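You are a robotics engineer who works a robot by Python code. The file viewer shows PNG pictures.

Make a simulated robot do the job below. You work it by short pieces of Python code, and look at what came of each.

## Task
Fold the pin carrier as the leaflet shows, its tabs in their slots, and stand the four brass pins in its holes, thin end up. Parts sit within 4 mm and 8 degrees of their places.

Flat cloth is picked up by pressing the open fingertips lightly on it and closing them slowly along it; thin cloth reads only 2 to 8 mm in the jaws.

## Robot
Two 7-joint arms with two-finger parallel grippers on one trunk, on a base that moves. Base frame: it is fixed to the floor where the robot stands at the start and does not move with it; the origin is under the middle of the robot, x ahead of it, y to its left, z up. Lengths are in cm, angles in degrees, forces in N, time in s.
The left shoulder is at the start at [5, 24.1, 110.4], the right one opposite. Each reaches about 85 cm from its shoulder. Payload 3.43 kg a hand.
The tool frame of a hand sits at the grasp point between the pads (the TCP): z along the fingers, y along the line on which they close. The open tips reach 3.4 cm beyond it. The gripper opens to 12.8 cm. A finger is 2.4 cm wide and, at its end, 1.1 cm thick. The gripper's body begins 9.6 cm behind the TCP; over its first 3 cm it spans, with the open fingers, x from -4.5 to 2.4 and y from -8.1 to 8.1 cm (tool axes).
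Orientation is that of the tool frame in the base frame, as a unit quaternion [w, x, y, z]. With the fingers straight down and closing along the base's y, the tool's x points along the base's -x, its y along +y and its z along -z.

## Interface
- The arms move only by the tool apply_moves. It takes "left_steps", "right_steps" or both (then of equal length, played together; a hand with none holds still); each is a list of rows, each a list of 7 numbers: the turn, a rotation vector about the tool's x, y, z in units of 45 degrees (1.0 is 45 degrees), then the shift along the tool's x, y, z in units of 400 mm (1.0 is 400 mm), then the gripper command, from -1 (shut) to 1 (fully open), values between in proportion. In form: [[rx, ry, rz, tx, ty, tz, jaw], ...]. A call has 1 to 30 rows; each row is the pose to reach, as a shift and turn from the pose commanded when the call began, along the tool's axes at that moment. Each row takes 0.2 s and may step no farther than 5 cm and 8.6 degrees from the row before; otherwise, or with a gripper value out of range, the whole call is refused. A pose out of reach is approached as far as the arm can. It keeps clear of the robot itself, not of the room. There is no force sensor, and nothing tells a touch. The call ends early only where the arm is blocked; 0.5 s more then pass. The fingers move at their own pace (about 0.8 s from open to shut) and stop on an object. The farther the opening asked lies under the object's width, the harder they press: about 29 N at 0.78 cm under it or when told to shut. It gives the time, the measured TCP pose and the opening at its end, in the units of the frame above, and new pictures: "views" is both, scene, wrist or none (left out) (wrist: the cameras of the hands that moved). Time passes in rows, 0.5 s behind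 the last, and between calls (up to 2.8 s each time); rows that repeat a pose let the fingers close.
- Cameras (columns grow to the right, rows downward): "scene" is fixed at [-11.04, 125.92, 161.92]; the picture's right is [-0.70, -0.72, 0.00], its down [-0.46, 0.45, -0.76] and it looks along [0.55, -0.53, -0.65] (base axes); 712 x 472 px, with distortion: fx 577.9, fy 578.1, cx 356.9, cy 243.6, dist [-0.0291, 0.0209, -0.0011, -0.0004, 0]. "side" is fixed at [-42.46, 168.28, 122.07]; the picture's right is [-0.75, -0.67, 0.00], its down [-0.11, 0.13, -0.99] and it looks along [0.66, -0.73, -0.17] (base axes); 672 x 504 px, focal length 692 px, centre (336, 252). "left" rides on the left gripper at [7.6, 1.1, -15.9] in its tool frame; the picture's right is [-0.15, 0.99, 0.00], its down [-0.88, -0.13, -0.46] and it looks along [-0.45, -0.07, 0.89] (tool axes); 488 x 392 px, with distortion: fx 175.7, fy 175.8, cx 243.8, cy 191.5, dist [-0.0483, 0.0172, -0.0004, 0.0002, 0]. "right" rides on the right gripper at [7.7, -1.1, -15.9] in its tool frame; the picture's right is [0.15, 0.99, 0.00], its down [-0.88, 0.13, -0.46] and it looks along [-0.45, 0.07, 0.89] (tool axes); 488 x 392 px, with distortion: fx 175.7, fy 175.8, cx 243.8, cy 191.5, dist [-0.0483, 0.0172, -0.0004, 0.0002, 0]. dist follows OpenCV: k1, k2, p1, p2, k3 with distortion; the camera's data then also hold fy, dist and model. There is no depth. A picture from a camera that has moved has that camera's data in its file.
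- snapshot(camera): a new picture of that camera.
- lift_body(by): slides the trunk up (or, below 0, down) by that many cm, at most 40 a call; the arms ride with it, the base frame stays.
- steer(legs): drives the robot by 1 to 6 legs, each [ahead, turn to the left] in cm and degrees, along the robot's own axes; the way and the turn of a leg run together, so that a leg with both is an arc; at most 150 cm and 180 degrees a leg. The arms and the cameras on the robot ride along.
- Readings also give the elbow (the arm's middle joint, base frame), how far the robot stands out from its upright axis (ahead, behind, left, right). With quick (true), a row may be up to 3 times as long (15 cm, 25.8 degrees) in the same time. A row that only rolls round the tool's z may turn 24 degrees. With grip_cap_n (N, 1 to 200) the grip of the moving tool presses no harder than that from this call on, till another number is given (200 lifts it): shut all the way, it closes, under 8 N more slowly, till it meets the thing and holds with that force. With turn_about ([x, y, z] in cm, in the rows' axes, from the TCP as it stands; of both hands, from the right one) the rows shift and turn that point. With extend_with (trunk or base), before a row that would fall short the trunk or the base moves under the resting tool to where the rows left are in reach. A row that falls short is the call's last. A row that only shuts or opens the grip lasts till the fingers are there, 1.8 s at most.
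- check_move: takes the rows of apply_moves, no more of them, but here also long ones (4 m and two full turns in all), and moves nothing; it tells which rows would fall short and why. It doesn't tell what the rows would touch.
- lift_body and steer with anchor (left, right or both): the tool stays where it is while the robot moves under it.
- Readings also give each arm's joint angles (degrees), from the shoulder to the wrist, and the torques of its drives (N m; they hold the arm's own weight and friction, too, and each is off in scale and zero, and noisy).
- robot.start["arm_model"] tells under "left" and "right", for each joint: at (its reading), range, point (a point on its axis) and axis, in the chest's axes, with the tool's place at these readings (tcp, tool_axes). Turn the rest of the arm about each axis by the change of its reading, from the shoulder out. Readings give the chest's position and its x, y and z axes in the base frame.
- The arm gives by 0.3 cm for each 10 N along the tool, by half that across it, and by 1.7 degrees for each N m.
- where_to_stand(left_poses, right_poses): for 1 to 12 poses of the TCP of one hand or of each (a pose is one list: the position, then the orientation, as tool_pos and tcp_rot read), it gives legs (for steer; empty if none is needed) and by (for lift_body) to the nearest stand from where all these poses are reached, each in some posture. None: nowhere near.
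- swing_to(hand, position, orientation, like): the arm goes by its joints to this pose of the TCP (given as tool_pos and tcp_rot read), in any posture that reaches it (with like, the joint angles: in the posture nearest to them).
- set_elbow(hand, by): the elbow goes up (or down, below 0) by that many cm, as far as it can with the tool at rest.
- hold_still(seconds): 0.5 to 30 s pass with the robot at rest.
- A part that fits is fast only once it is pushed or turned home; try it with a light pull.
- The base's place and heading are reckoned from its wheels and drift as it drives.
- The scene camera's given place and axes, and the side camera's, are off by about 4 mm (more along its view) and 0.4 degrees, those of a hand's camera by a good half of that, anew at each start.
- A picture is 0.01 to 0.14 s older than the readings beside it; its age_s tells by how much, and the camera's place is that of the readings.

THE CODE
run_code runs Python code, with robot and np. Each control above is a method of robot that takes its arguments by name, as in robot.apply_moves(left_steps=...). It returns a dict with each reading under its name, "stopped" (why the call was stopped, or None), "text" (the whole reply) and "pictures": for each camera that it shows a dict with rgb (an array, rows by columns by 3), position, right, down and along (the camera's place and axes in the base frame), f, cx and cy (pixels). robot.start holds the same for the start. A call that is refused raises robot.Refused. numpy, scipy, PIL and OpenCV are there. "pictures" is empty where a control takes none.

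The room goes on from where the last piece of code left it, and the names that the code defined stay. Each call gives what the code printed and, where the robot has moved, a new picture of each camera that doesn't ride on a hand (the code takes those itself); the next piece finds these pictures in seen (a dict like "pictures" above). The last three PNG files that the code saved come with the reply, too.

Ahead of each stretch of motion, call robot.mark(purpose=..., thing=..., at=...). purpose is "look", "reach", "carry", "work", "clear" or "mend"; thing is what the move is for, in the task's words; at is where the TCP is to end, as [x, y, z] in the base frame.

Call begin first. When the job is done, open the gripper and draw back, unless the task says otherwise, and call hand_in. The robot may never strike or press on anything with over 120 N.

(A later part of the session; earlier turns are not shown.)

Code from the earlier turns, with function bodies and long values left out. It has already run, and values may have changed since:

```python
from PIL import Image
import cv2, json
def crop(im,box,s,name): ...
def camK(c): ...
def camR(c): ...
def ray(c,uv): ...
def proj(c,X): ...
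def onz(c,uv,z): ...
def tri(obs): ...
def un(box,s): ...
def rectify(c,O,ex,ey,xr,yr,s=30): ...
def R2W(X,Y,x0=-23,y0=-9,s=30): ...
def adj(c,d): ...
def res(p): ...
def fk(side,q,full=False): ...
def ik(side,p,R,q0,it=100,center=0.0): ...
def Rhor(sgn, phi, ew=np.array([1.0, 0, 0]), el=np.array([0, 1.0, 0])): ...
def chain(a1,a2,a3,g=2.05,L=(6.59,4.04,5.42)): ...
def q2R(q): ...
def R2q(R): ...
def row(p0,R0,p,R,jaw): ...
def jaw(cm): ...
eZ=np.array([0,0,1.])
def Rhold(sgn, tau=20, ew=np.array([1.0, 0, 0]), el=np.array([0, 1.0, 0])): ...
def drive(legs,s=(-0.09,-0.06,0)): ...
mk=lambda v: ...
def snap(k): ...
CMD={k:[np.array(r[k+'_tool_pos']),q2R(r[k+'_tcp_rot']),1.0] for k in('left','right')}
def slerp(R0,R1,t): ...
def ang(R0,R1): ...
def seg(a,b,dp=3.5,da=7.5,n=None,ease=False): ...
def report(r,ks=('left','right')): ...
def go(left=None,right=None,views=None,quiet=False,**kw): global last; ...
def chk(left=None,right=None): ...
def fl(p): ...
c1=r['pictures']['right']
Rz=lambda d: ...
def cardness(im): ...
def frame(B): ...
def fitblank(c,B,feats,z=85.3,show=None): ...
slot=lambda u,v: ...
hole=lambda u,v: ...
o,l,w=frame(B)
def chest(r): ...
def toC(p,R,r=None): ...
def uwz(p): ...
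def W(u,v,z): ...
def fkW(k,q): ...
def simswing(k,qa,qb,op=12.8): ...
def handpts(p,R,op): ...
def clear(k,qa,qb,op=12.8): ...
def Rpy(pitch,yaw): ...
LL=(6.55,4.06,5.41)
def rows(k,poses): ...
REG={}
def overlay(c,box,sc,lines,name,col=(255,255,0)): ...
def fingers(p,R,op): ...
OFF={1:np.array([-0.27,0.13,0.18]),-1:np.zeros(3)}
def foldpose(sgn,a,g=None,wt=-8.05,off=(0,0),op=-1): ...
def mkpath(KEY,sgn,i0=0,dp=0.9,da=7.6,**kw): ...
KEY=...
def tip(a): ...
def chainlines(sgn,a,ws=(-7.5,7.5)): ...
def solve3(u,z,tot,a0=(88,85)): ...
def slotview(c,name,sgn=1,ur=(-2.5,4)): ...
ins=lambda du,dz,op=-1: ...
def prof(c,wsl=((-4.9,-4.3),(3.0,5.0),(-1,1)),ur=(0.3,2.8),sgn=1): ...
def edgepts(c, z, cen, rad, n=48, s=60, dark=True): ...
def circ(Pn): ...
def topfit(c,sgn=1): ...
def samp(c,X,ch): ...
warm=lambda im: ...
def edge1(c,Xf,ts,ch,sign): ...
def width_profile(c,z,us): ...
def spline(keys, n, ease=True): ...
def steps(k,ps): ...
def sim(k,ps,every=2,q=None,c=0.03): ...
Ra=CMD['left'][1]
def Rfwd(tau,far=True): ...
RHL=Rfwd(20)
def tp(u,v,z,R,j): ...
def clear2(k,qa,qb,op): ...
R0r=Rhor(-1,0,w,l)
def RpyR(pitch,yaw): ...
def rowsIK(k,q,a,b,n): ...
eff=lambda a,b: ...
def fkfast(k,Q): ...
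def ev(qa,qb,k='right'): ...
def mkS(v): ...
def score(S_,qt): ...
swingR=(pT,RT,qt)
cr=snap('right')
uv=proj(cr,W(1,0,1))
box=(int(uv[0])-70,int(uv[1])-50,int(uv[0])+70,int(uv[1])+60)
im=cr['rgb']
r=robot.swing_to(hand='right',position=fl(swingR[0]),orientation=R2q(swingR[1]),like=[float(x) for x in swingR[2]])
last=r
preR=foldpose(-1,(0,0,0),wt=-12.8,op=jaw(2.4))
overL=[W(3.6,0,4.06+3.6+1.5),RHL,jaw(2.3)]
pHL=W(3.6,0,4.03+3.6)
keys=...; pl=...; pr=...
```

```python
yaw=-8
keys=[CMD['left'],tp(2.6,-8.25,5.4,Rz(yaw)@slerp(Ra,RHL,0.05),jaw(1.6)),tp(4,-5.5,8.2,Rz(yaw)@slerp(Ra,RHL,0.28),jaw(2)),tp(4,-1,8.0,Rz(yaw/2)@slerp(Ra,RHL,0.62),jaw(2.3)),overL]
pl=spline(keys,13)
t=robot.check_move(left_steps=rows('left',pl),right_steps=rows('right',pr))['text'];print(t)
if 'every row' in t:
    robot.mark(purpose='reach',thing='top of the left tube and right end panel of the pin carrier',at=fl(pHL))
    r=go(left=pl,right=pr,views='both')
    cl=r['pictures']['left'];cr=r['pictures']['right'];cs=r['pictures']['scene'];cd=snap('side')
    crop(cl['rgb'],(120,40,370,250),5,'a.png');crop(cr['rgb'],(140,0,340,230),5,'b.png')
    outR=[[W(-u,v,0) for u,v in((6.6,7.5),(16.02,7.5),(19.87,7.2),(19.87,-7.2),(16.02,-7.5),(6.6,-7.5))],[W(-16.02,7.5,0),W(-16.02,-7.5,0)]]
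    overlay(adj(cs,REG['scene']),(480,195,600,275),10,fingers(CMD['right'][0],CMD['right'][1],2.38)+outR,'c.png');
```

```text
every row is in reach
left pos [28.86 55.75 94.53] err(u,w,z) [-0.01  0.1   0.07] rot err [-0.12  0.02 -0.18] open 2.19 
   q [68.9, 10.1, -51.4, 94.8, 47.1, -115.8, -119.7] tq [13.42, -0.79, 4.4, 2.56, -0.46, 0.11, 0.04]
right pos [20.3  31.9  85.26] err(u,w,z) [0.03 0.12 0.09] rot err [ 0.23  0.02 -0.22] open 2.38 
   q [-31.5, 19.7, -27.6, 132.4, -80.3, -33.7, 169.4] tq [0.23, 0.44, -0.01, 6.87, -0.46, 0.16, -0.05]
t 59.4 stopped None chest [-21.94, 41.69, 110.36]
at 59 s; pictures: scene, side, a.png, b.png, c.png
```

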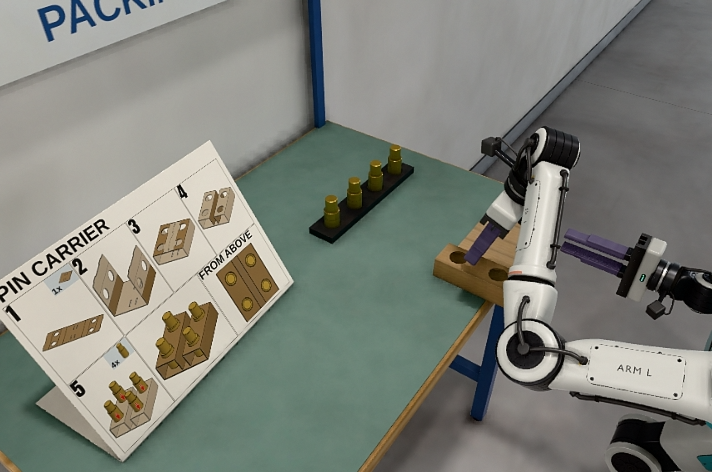

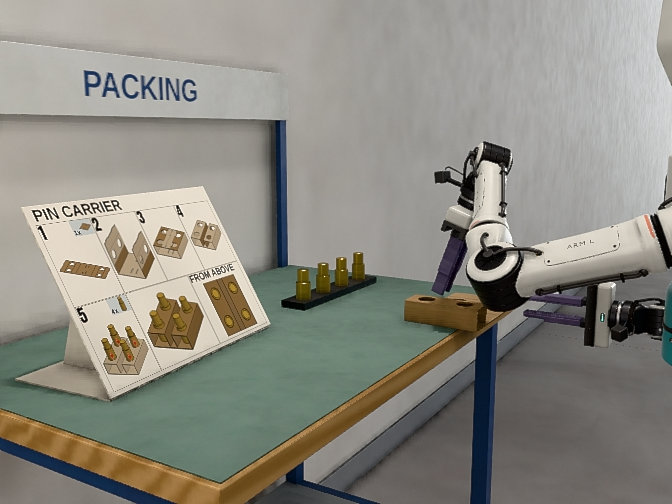

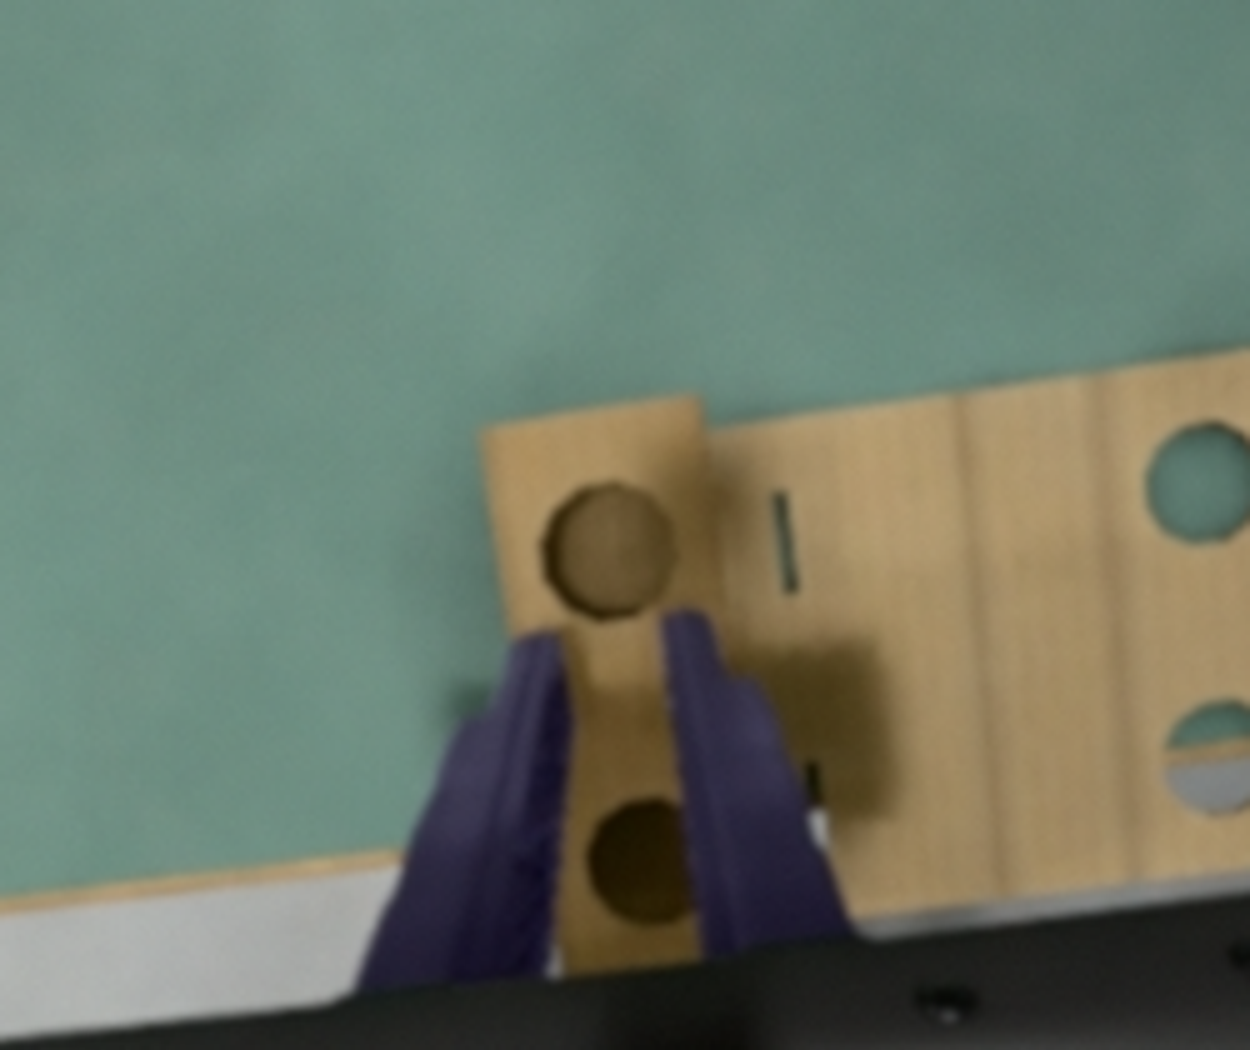

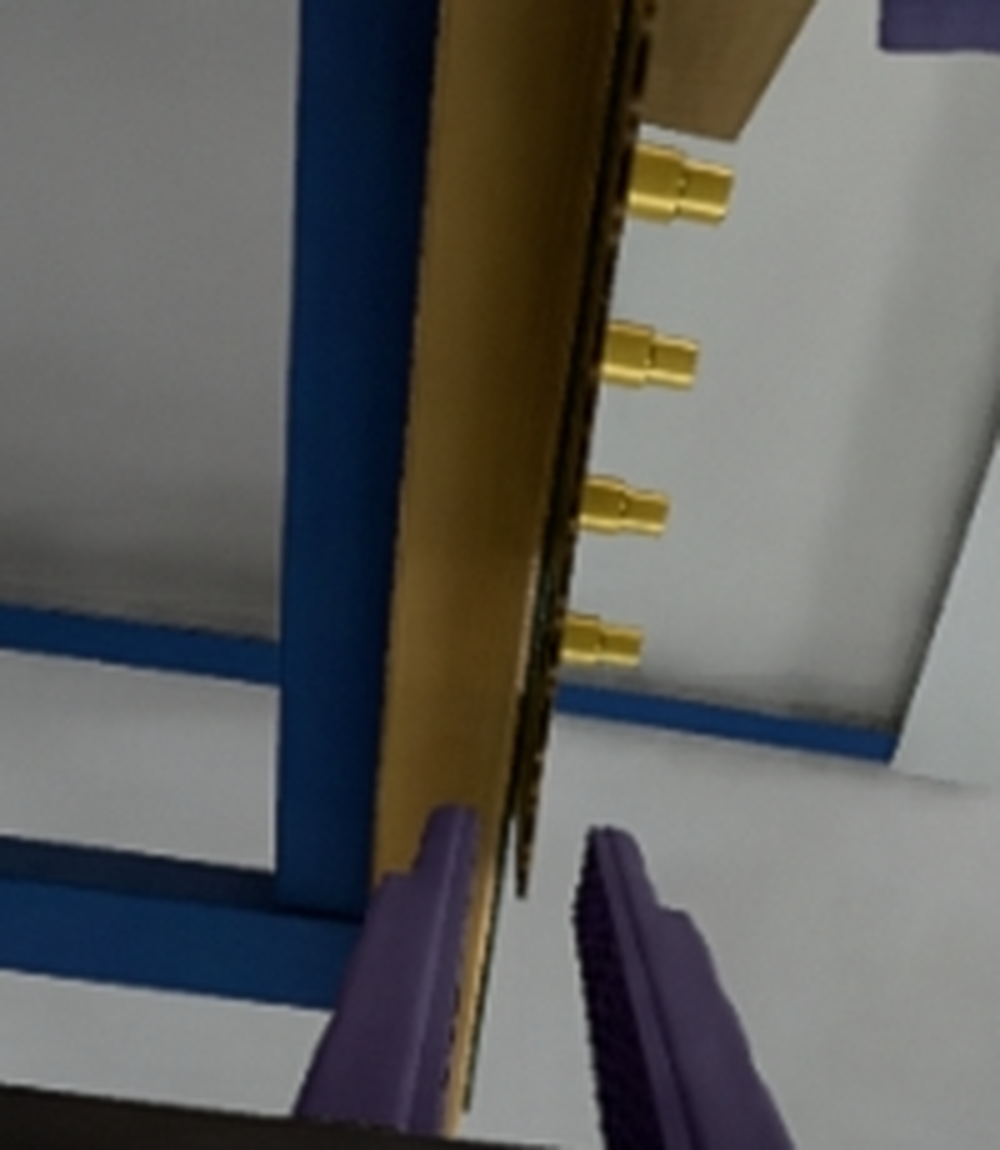

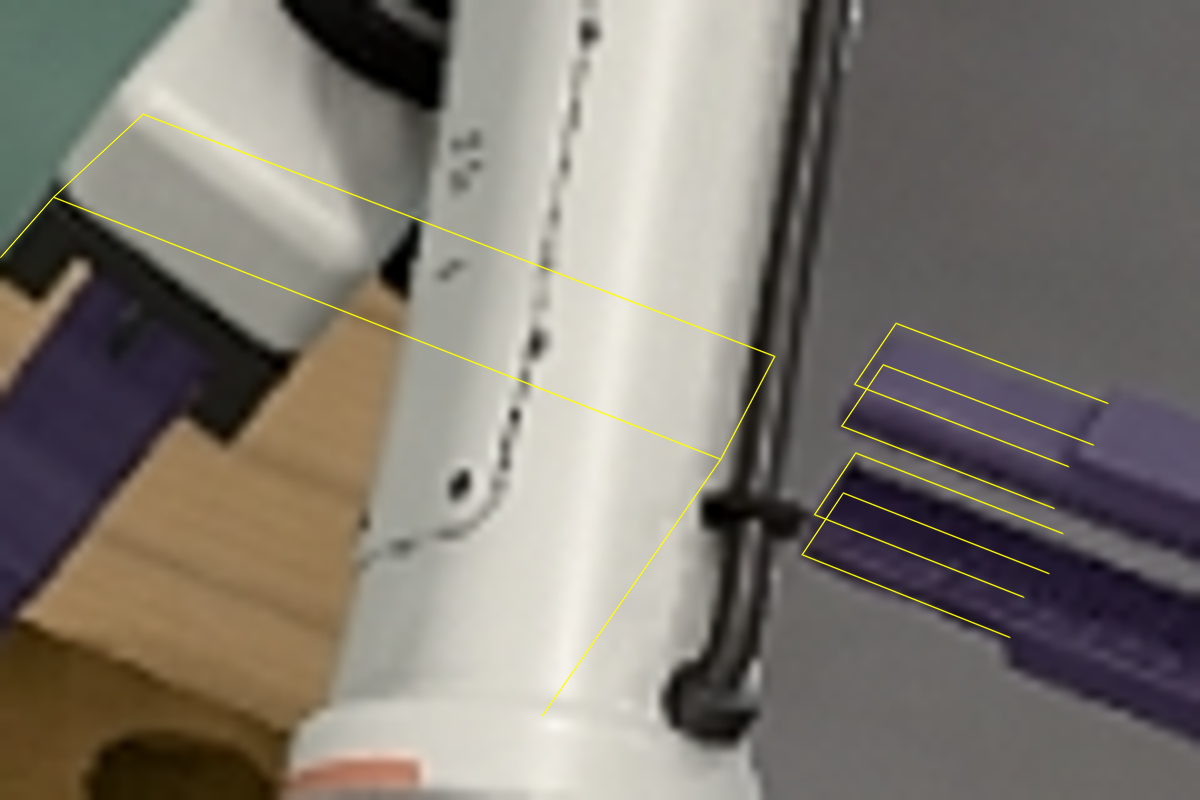

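```python
print('elbow',uwz(r['left_elbow']),'camL',uwz(cl['position']),'camR',uwz(cr['position']))
Image.fromarray(rectify(cl,o,-l,-w,(-9,24),(-9,12),40)).save('a.png')
Image.fromarray(rectify(cr,W(0,-7.3,0),-l,-eZ,(10,24),(-4,4),90)).save('b.png')
full=cr['rgb'];crop((255*(full/255.)**0.7).astype(np.uint8),(230,0,330,60),12,'c.png')
print([circ(edgepts(cl,4.03,(3.85,v),1.7)) for v in(4,)],[circ(edgepts(cl,0,(-13.33,v),1.7)) for v in(-4,4)])
```

```text
elbow [ 26.75 -18.05  15.11] camL [ 2.27  1.75 26.78] camR [-10.58 -28.64  -1.28]
[array([3.42, 4.31, 1.71])] [array([-13.89,  -3.86,   1.75]), array([-13.86,   4.28,   1.72])]
at 59 s; pictures: a.png, b.png, c.png
```

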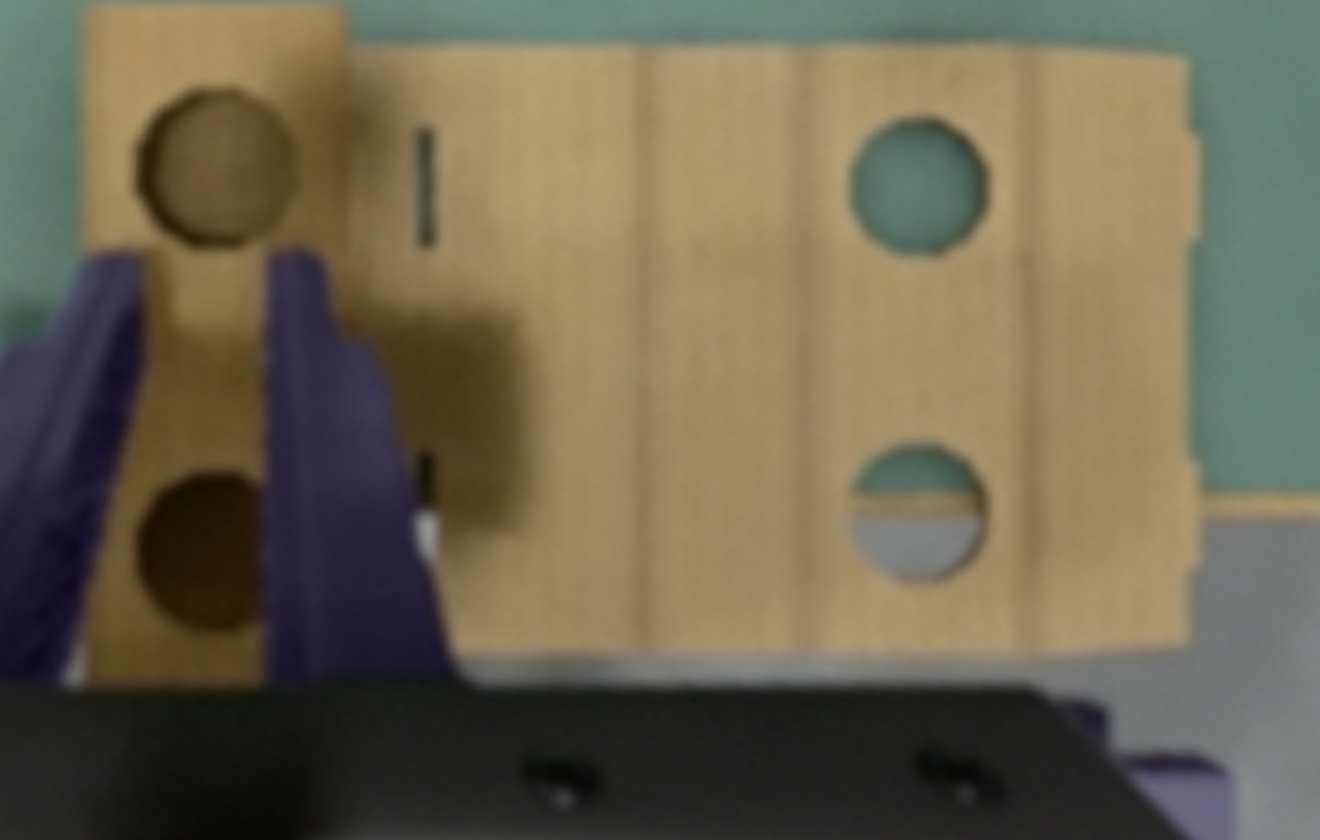

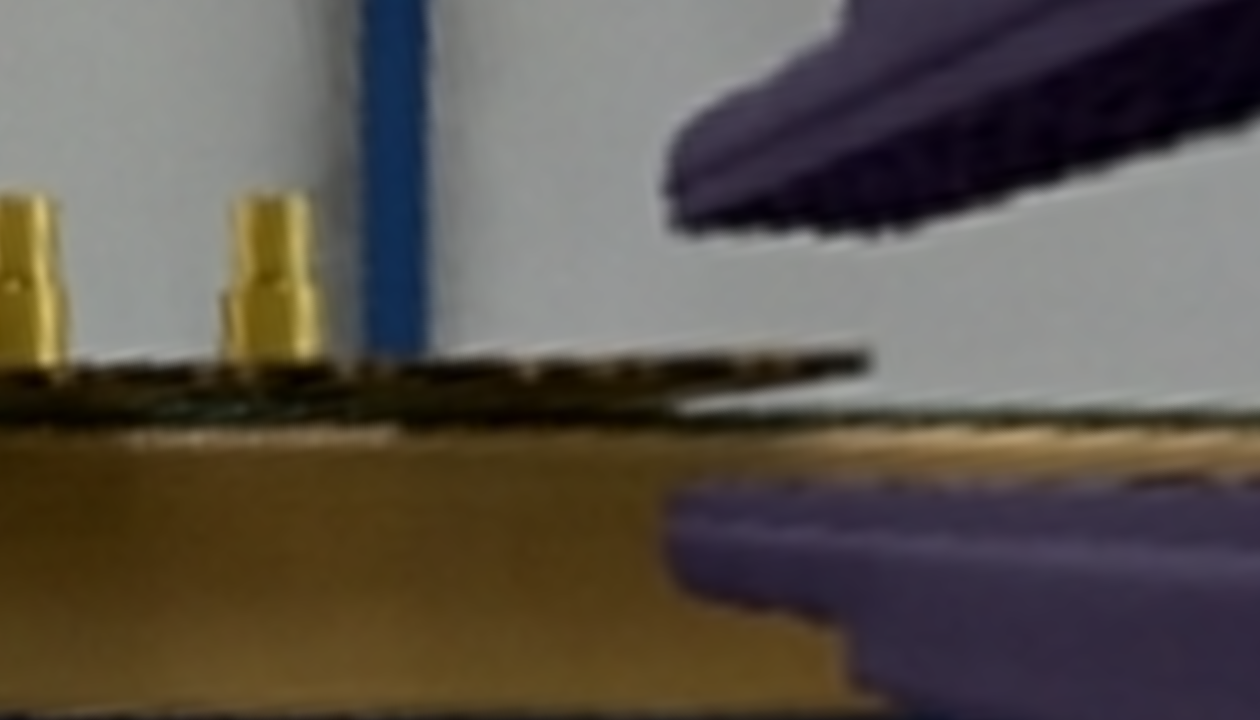

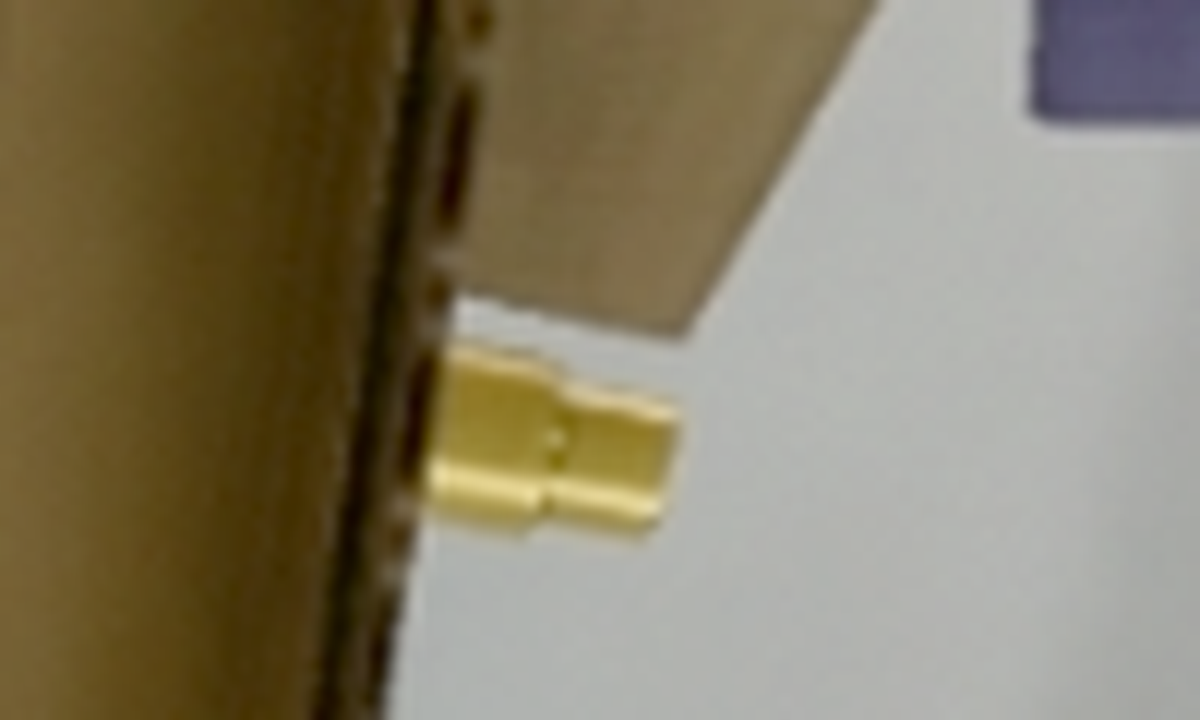

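```python
G=2.16;OFF[-1]=np.array([-0.14,0.15,0.0])
gp=foldpose(-1,(0,0,0),op=jaw(1.4))
pr=seg(CMD['right'],gp,n=5,ease=True)+[[gp[0],gp[1],-1]]*2
pHL=W(3.65,0.1,4.03+3.6)
pl=[[pHL+[0,0,dz],RHL,jaw(2.3)] for dz in(0.8,0.25,-0.15,-0.4)]
robot.mark(purpose='reach',thing='right end panel of the pin carrier',at=fl(gp[0]))
r=go(left=pl,right=pr,views='wrist')
cl=r['pictures']['left'];cr=r['pictures']['right'];cl0=cl
print('camL',uwz(cl['position']),'camR',uwz(cr['position']))
Image.fromarray(rectify(cl,o,-l,-w,(-9,24),(-9,12),40)).save('a.png')
Image.fromarray(rectify(cr,W(0,-7.3,0),-l,-eZ,(10,24),(-4,4),90)).save('b.png')
```

```text
left pos [28.85 55.78 92.76] err(u,w,z) [-0.03 -0.    0.23] rot err [-0.35 -0.11 -0.19] open 2.19 
   q [72.2, 14.3, -59.2, 95.4, 52.8, -109.1, -115.4] tq [11.31, 0.05, 3.61, 1.44, -0.17, -0.24, 0.06]
right pos [24.98 32.79 85.15] err(u,w,z) [ 0.05 -0.02 -0.02] rot err [-0.    0.   -0.22] open 0.19 
   q [-22.3, 17.2, -25.9, 127.4, -69.5, -32.5, 161.5] tq [2.66, 0.06, 0.3, 6.34, -0.47, 0.36, -0.03]
t 61.7 stopped None chest [-21.97, 41.67, 110.35]
camL [ 2.34  1.77 25.1 ] camR [-10.63 -23.79  -1.21]
at 62 s; pictures: scene, side, a.png, b.png
```

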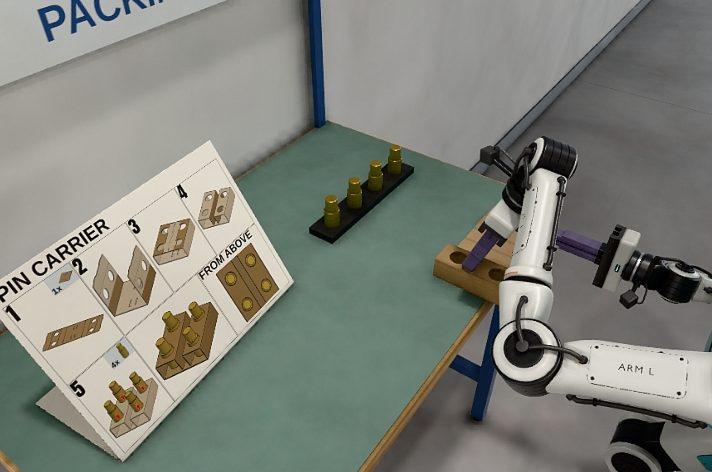

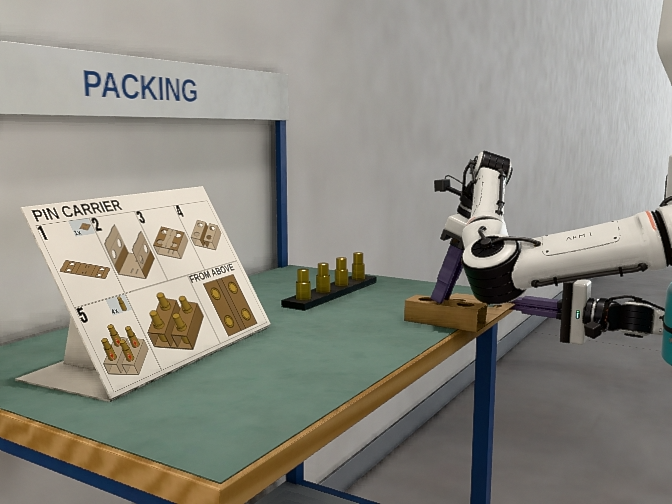

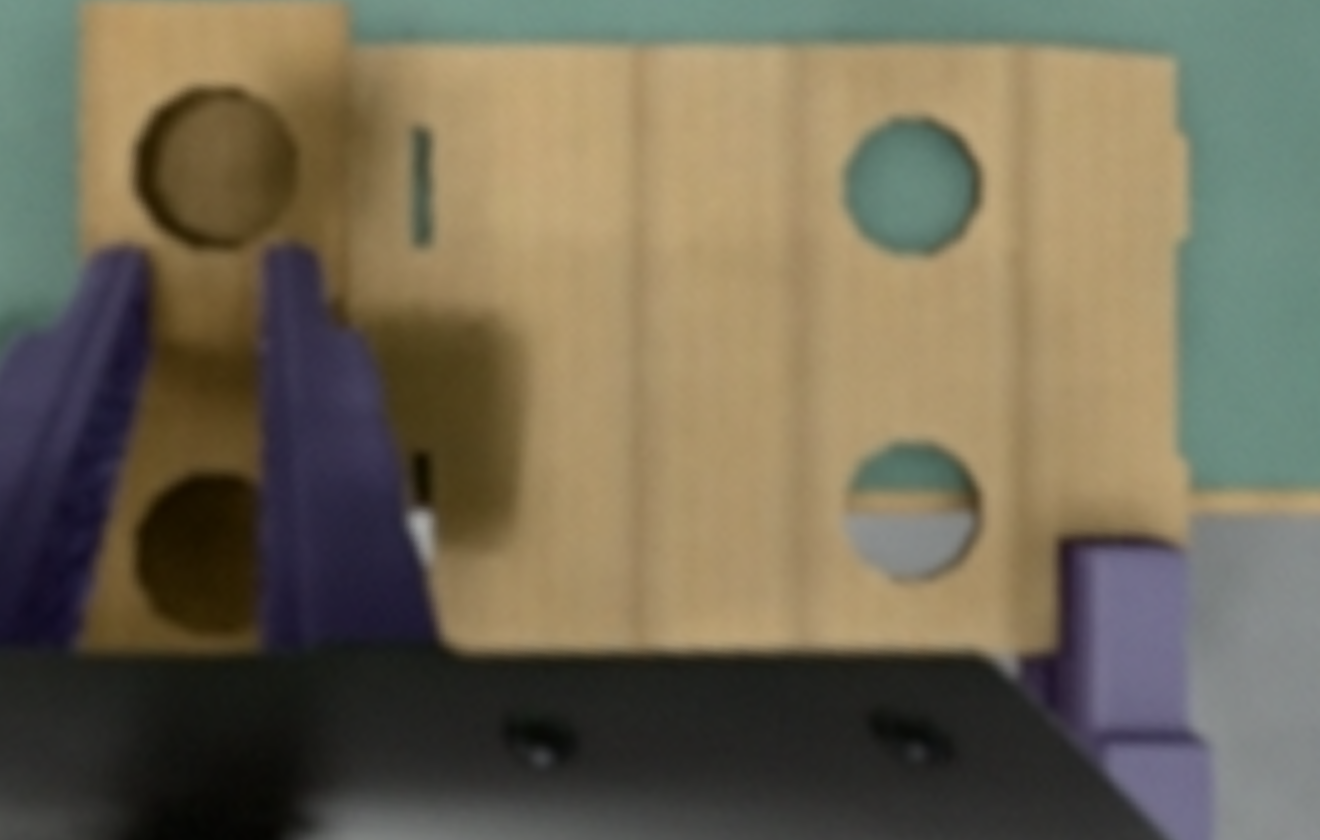

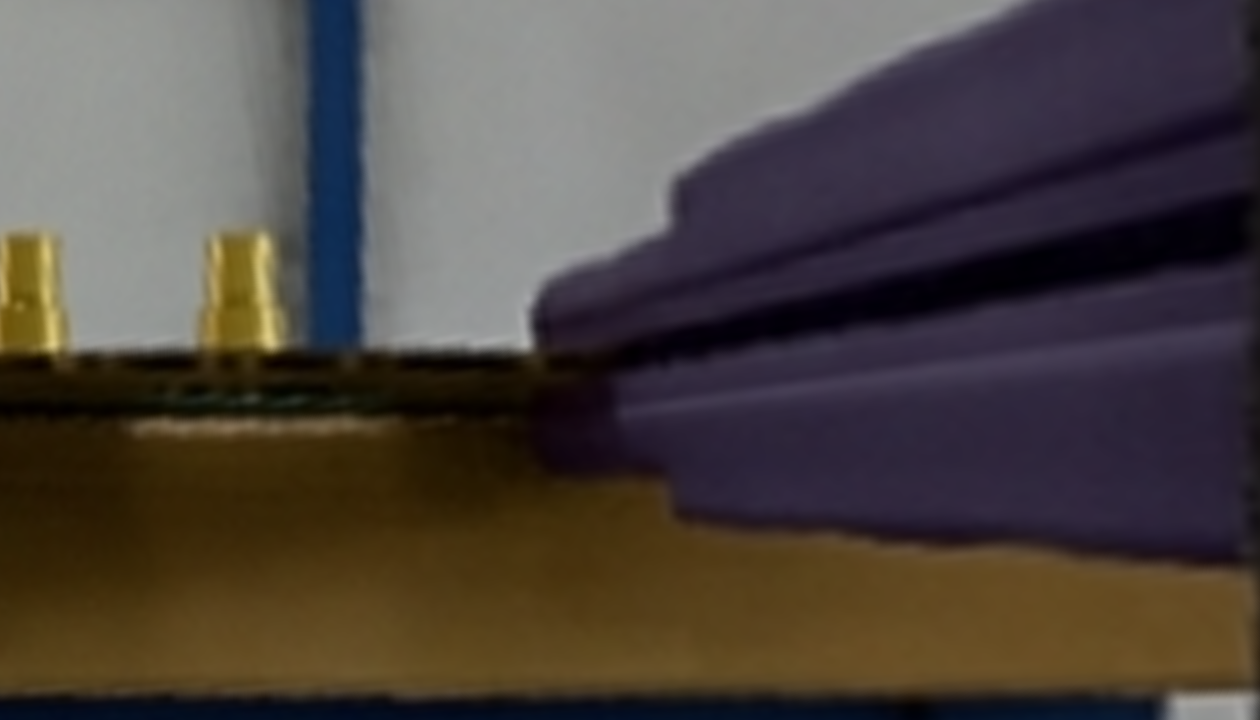

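```python
G=2.13;OFF[-1]=np.array([-0.17,0.15,-0.02])
def clr(a):
    t=np.radians(sum(a));d=np.array([np.cos(t),np.sin(t)]);n=np.array([d[1],-d[0]]);c3=chain(*a,g=0,L=LL)
    fin=[c3+d*s_+n*1.22 for s_ in np.linspace(G-1.2,G+1.2,7)]+[c3+d*(G+1.2)+n*x for x in(0.2,0.7)]
    pan=[c3+d*s_+n*0.15 for s_ in np.linspace(0,4.14,8)]
    tube=lambda p:np.hypot(max(p[0]+0.92,0),max(p[1]-4.2,0))
    hold=lambda p:p[0]+(1.85 if p[1]<8 else 1.0)
    return min(map(tube,fin)),min(map(tube,pan)),min(map(hold,pan))
KEY2=np.array([(0,0,0),(6,12,4),(22,30,14),(55,40,40),(83,40,76),(99,42,107)],float)
A2=mkpath(KEY2,-1)
hov2=solve3(1.25,0.6,270)
tail=[np.array(a,float) for a in[(100,45,107),(95,55,107),(88,68,106),(80,83,104),(72,96,102),(68,102,100),(72,98,99),(80,91,99)]]+[hov2]
A2=list(A2)+tail
for i,a in enumerate(A2[22:]): print(i+22,a.round(0),tip(a),np.round(clr(a),2))
```

```text
22 [67. 40. 53.] [ 2.77 10.37] [7.56 7.33 3.81]
23 [70. 40. 57.] [2.1  9.85] [6.84 6.55 3.13]
24 [73. 40. 61.] [1.52 9.28] [6.14 5.78 2.53]
25 [76. 40. 65.] [1.02 8.69] [5.45 5.03 2.01]
26 [79. 40. 70.] [0.61 8.07] [4.78 4.29 1.58]
27 [82. 40. 74.] [0.29 7.45] [4.14 3.58 2.09]
28 [85. 40. 79.] [0.05 6.83] [3.53 2.9  1.83]
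29 [87. 40. 83.] [-0.11  6.21] [2.94 2.25 1.65]
30 [90. 40. 88.] [-0.2   5.61] [2.4  1.64 1.55]
31 [93. 41. 93.] [-0.21  5.03] [1.91 1.1  1.52]
32 [95. 41. 97.] [-0.16  4.5 ] [1.51 0.74 1.57]
33 [ 97.  41. 102.] [-0.03  4.01] [1.08 0.75 1.68]
34 [ 99.  42. 107.] [0.16 3.59] [0.64 0.94 1.87]
35 [100.  45. 107.] [0.14 3.17] [0.18 0.91 1.84]
36 [ 95.  55. 107.] [0.58 2.73] [0.49 1.35 2.28]
37 [ 88.  68. 106.] [1.17 2.17] [1.   1.94 2.87]
38 [ 80.  83. 104.] [1.87 1.46] [1.61 2.63 3.56]
39 [ 72.  96. 102.] [2.51 0.86] [2.21 3.28 4.21]
40 [ 68. 102. 100.] [2.74 0.57] [2.44 3.51 4.44]
41 [72. 98. 99.] [2.4  0.67] [2.12 3.17 4.1 ]
42 [80. 91. 99.] [1.91 0.71] [1.61 2.68 3.61]
43 [89. 84. 97.] [1.25 0.6 ] [0.95 2.02 2.95]
at 62 s; pictures: none, as the robot has not moved
```

```python
A2[35]=np.array([97,49,106.]);A2[36]=np.array([93,58,106.]);A2[37]=np.array([87,70,105.]);print([np.round(clr(a),2) for a in A2[34:38]])
robot.mark(purpose='work',thing='right side of the pin carrier',at=fl(foldpose(-1,(90,90,90))[0]))
n1=29
holdL=[pHL+[0,0,-0.72],RHL,jaw(2.3)]
r=go(left=[holdL]*n1,right=[foldpose(-1,a) for a in A2[:n1]],views='wrist')
cl=r['pictures']['left'];cr=r['pictures']['right']
Image.fromarray(rectify(cl,o,-l,-w,(-9,16),(-12,12),40)).save('a.png')
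cr2=dict(cr);overlay(cr,(140,40,380,250),5,chainlines(-1,A2[n1-1])+chainlines(1,(90,90,90)),'b.png');
```

```text
[array([0.64, 0.94, 1.87]), array([0.31, 1.07, 2.  ]), array([0.59, 1.45, 2.38]), array([1.03, 1.98, 2.91])]
left pos [28.93 55.8  92.94] err(u,w,z) [-0.02  0.08  0.73] rot err [-0.57 -0.21  0.25] open 2.17 
   q [73.2, 15.0, -60.3, 95.6, 54.0, -108.1, -114.5] tq [7.66, -0.51, 0.74, 0.31, 0.41, -0.11, 0.07]
right pos [22.03 48.67 92.78] err(u,w,z) [-0.07 -0.01 -0.  ] rot err [ 0.03 -0.01 -0.06] open 0.19 
   q [27.7, 13.7, -77.8, 122.0, -57.1, -89.0, -45.1] tq [9.01, -4.54, 1.96, 6.11, -1.59, 1.35, -0.29]
t 67.9 stopped None chest [-22.04, 41.68, 110.24]
at 68 s; pictures: scene, side, a.png, b.png
```

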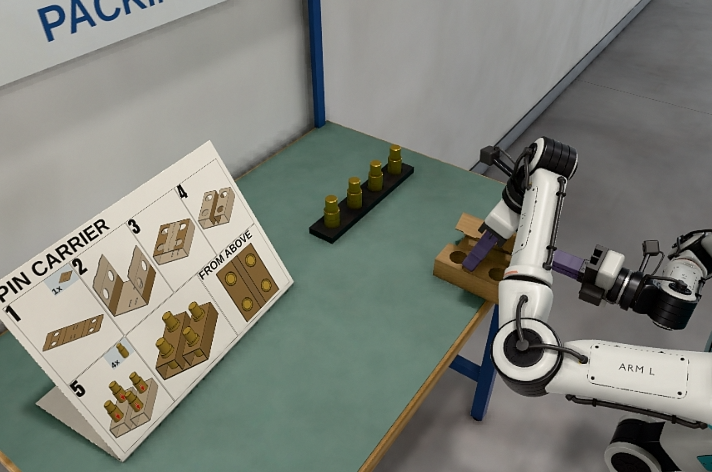

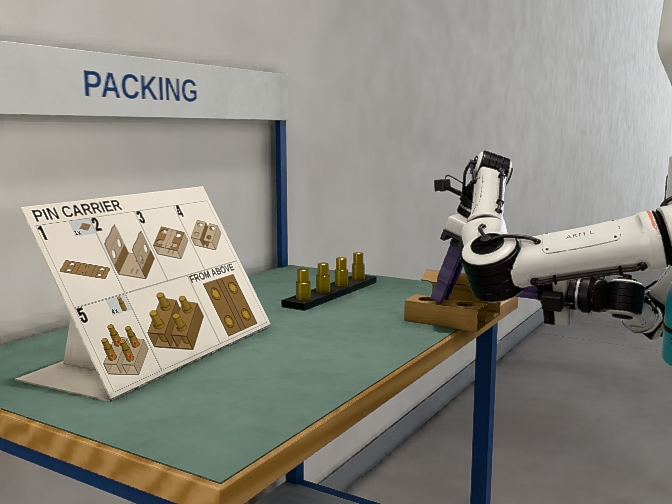

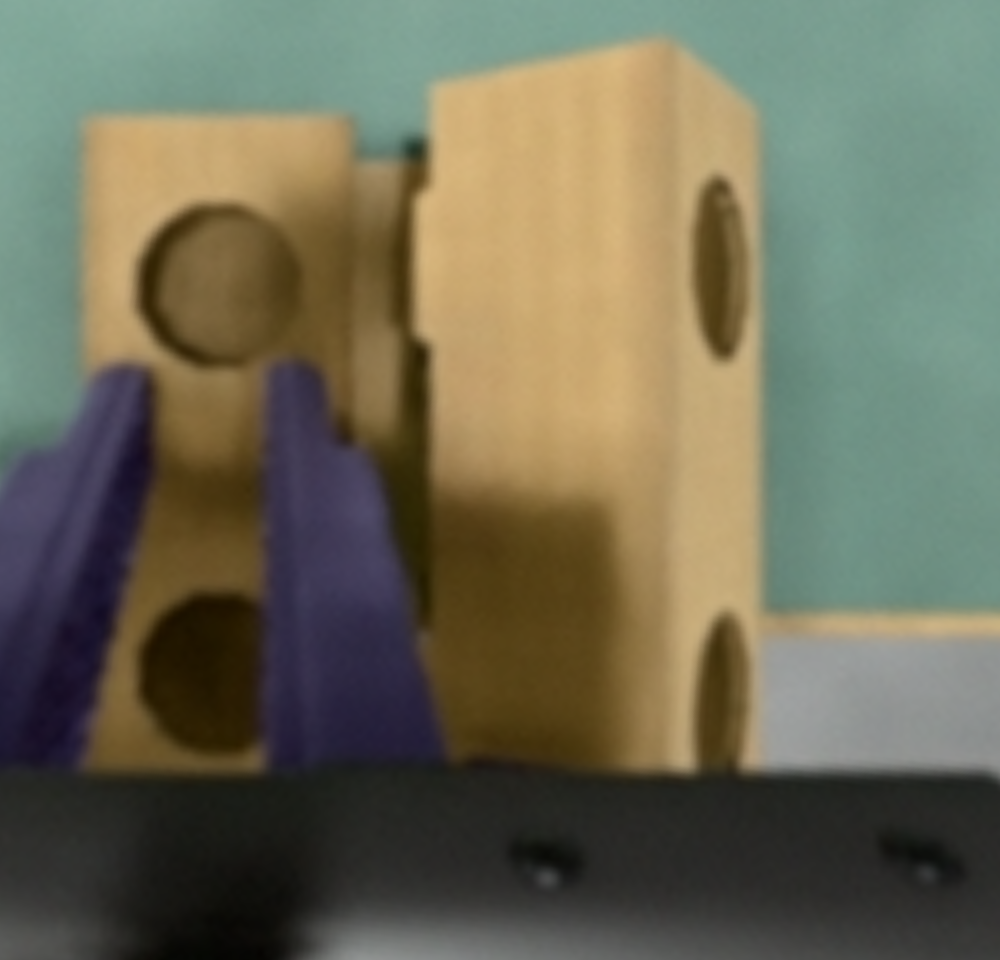

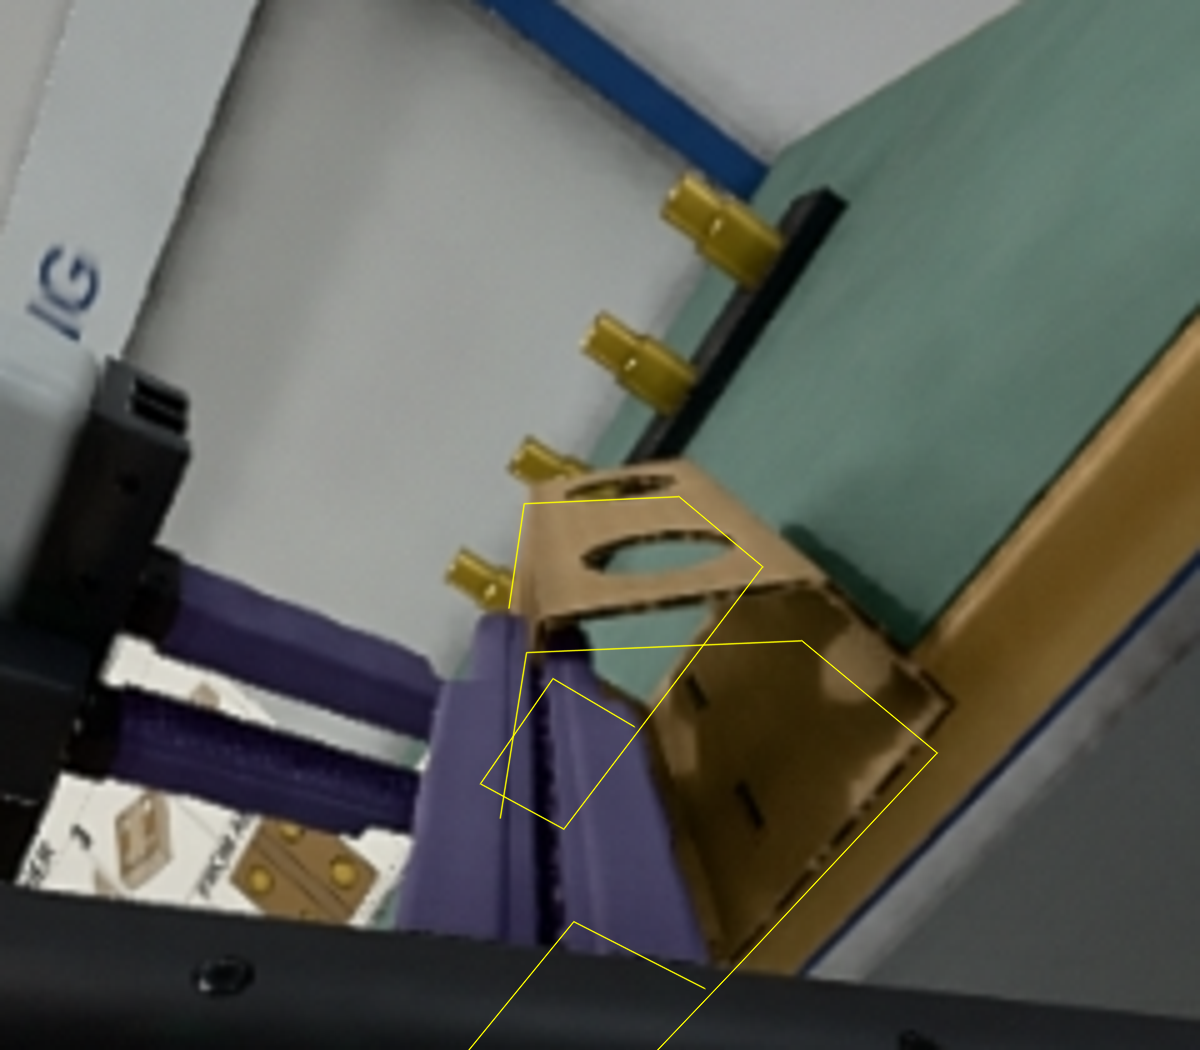

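```python
def front(c,name,ur=(-9,9),zr=(-11,2),wv=-7.5,s=70,lines=()):
    im=rectify(c,W(0,wv,0),-l,-eZ,ur,zr,s);im=(255*(im/255.)**0.65).astype(np.uint8)
    for L_ in lines:
        X=uwz(np.array(L_));uv=np.c_[(-X[:,0]-ur[0])*s,(-X[:,2]-zr[0])*s]
        cv2.polylines(im,[np.int32(uv*16)],False,(255,255,0),1,cv2.LINE_AA,4)
    Image.fromarray(im).save(name)
front(cr,'a.png',lines=chainlines(-1,A2[n1-1],(-7.5,))+chainlines(1,(90,90,90),(-7.5,)))
print(uwz(cr['position']))
print([circ(edgepts(c,4.03,(3.4,4.2),1.7)) for c in(cl0,cl)])
cd=snap('side');overlay(adj(cd,REG['side']),(395,255,535,345),9,chainlines(1,(90,90,90))+chainlines(-1,A2[n1-1]),'b.png');
```

```text
[ -8.86 -23.82  11.63]
[array([3.4 , 4.32, 1.73]), array([3.34, 4.35, 1.74])]
at 68 s; pictures: a.png, b.png
```

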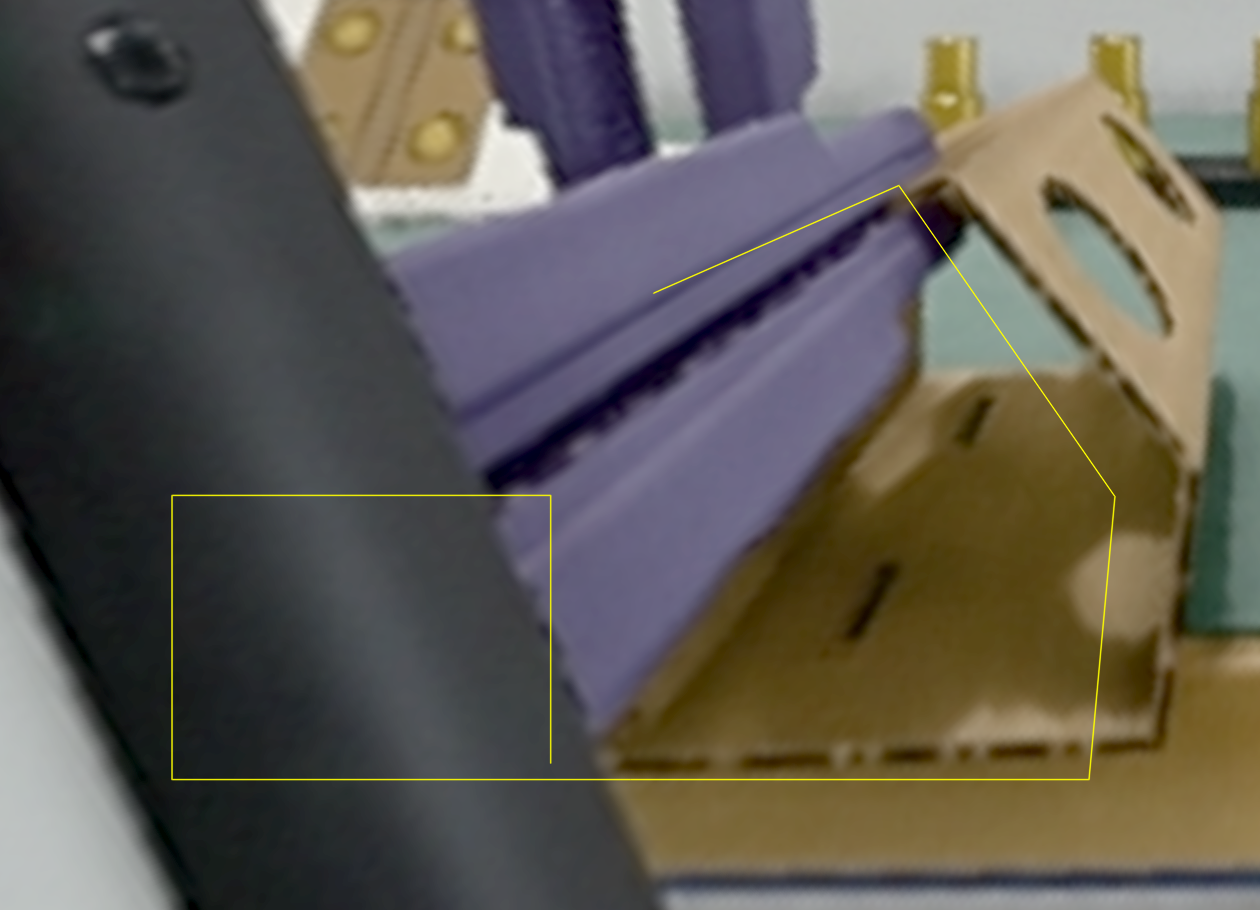

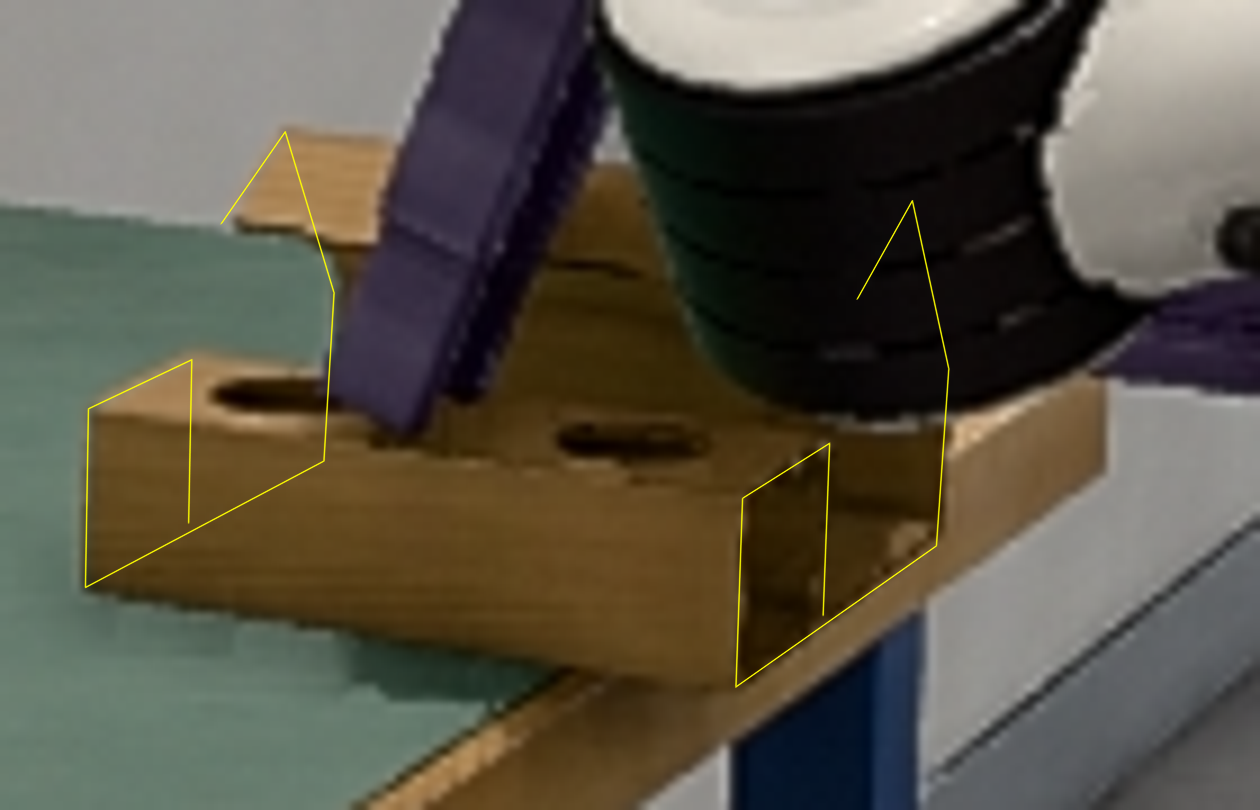

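```python
pR=np.array(last['right_tool_pos']);RR=q2R(last['right_tcp_rot'])
print('tcp',uwz(pR),'cmd',uwz(CMD['right'][0]),'cam in tool',RR.T@(cr['position']-pR),(camR(cr)@RR))
E=un((140,40),5);H3=un((0,0),3)
# pin tops seen earlier from above (c1) and now
top1={1:H3(1363,351),2:H3(1297,572),3:H3(1240,770)}
now={1:E(455,562),2:E(519,451),3:E(593,330),4:E(674,190)}
for i in(1,2,3,4):
    a_=uwz(onz(c1,top1[i],92.75)) if i in top1 else None
    v=ray(cr,now[i]);vv=v@np.array([l,w,eZ]).T;c0=uwz(cr['position']);wv=a_[1] if a_ is not None else wv
    print(i,a_,c0+vv*(wv-c0[1])/vv[1])
overlay(cr,(210,140,290,220),14,fingers(pR,RR,0.27),'a.png');
```

```text
tcp [-2.12 -7.91  7.48] cmd [-2.05 -7.9   7.48] cam in tool [  7.85  -1.08 -15.91] [[ 0.15  0.99  0.  ]
 [-0.88  0.13 -0.46]
 [-0.45  0.07  0.89]]
1 [ 6.82 32.1   7.45] [ 5.59 32.1   7.56]
2 [-1.28 32.07  7.45] [-2.39 32.07  7.71]
3 [-9.3  32.09  7.45] [-10.36  32.09   7.66]
4 None [-18.49  32.09   7.83]
at 68 s; pictures: a.png
```

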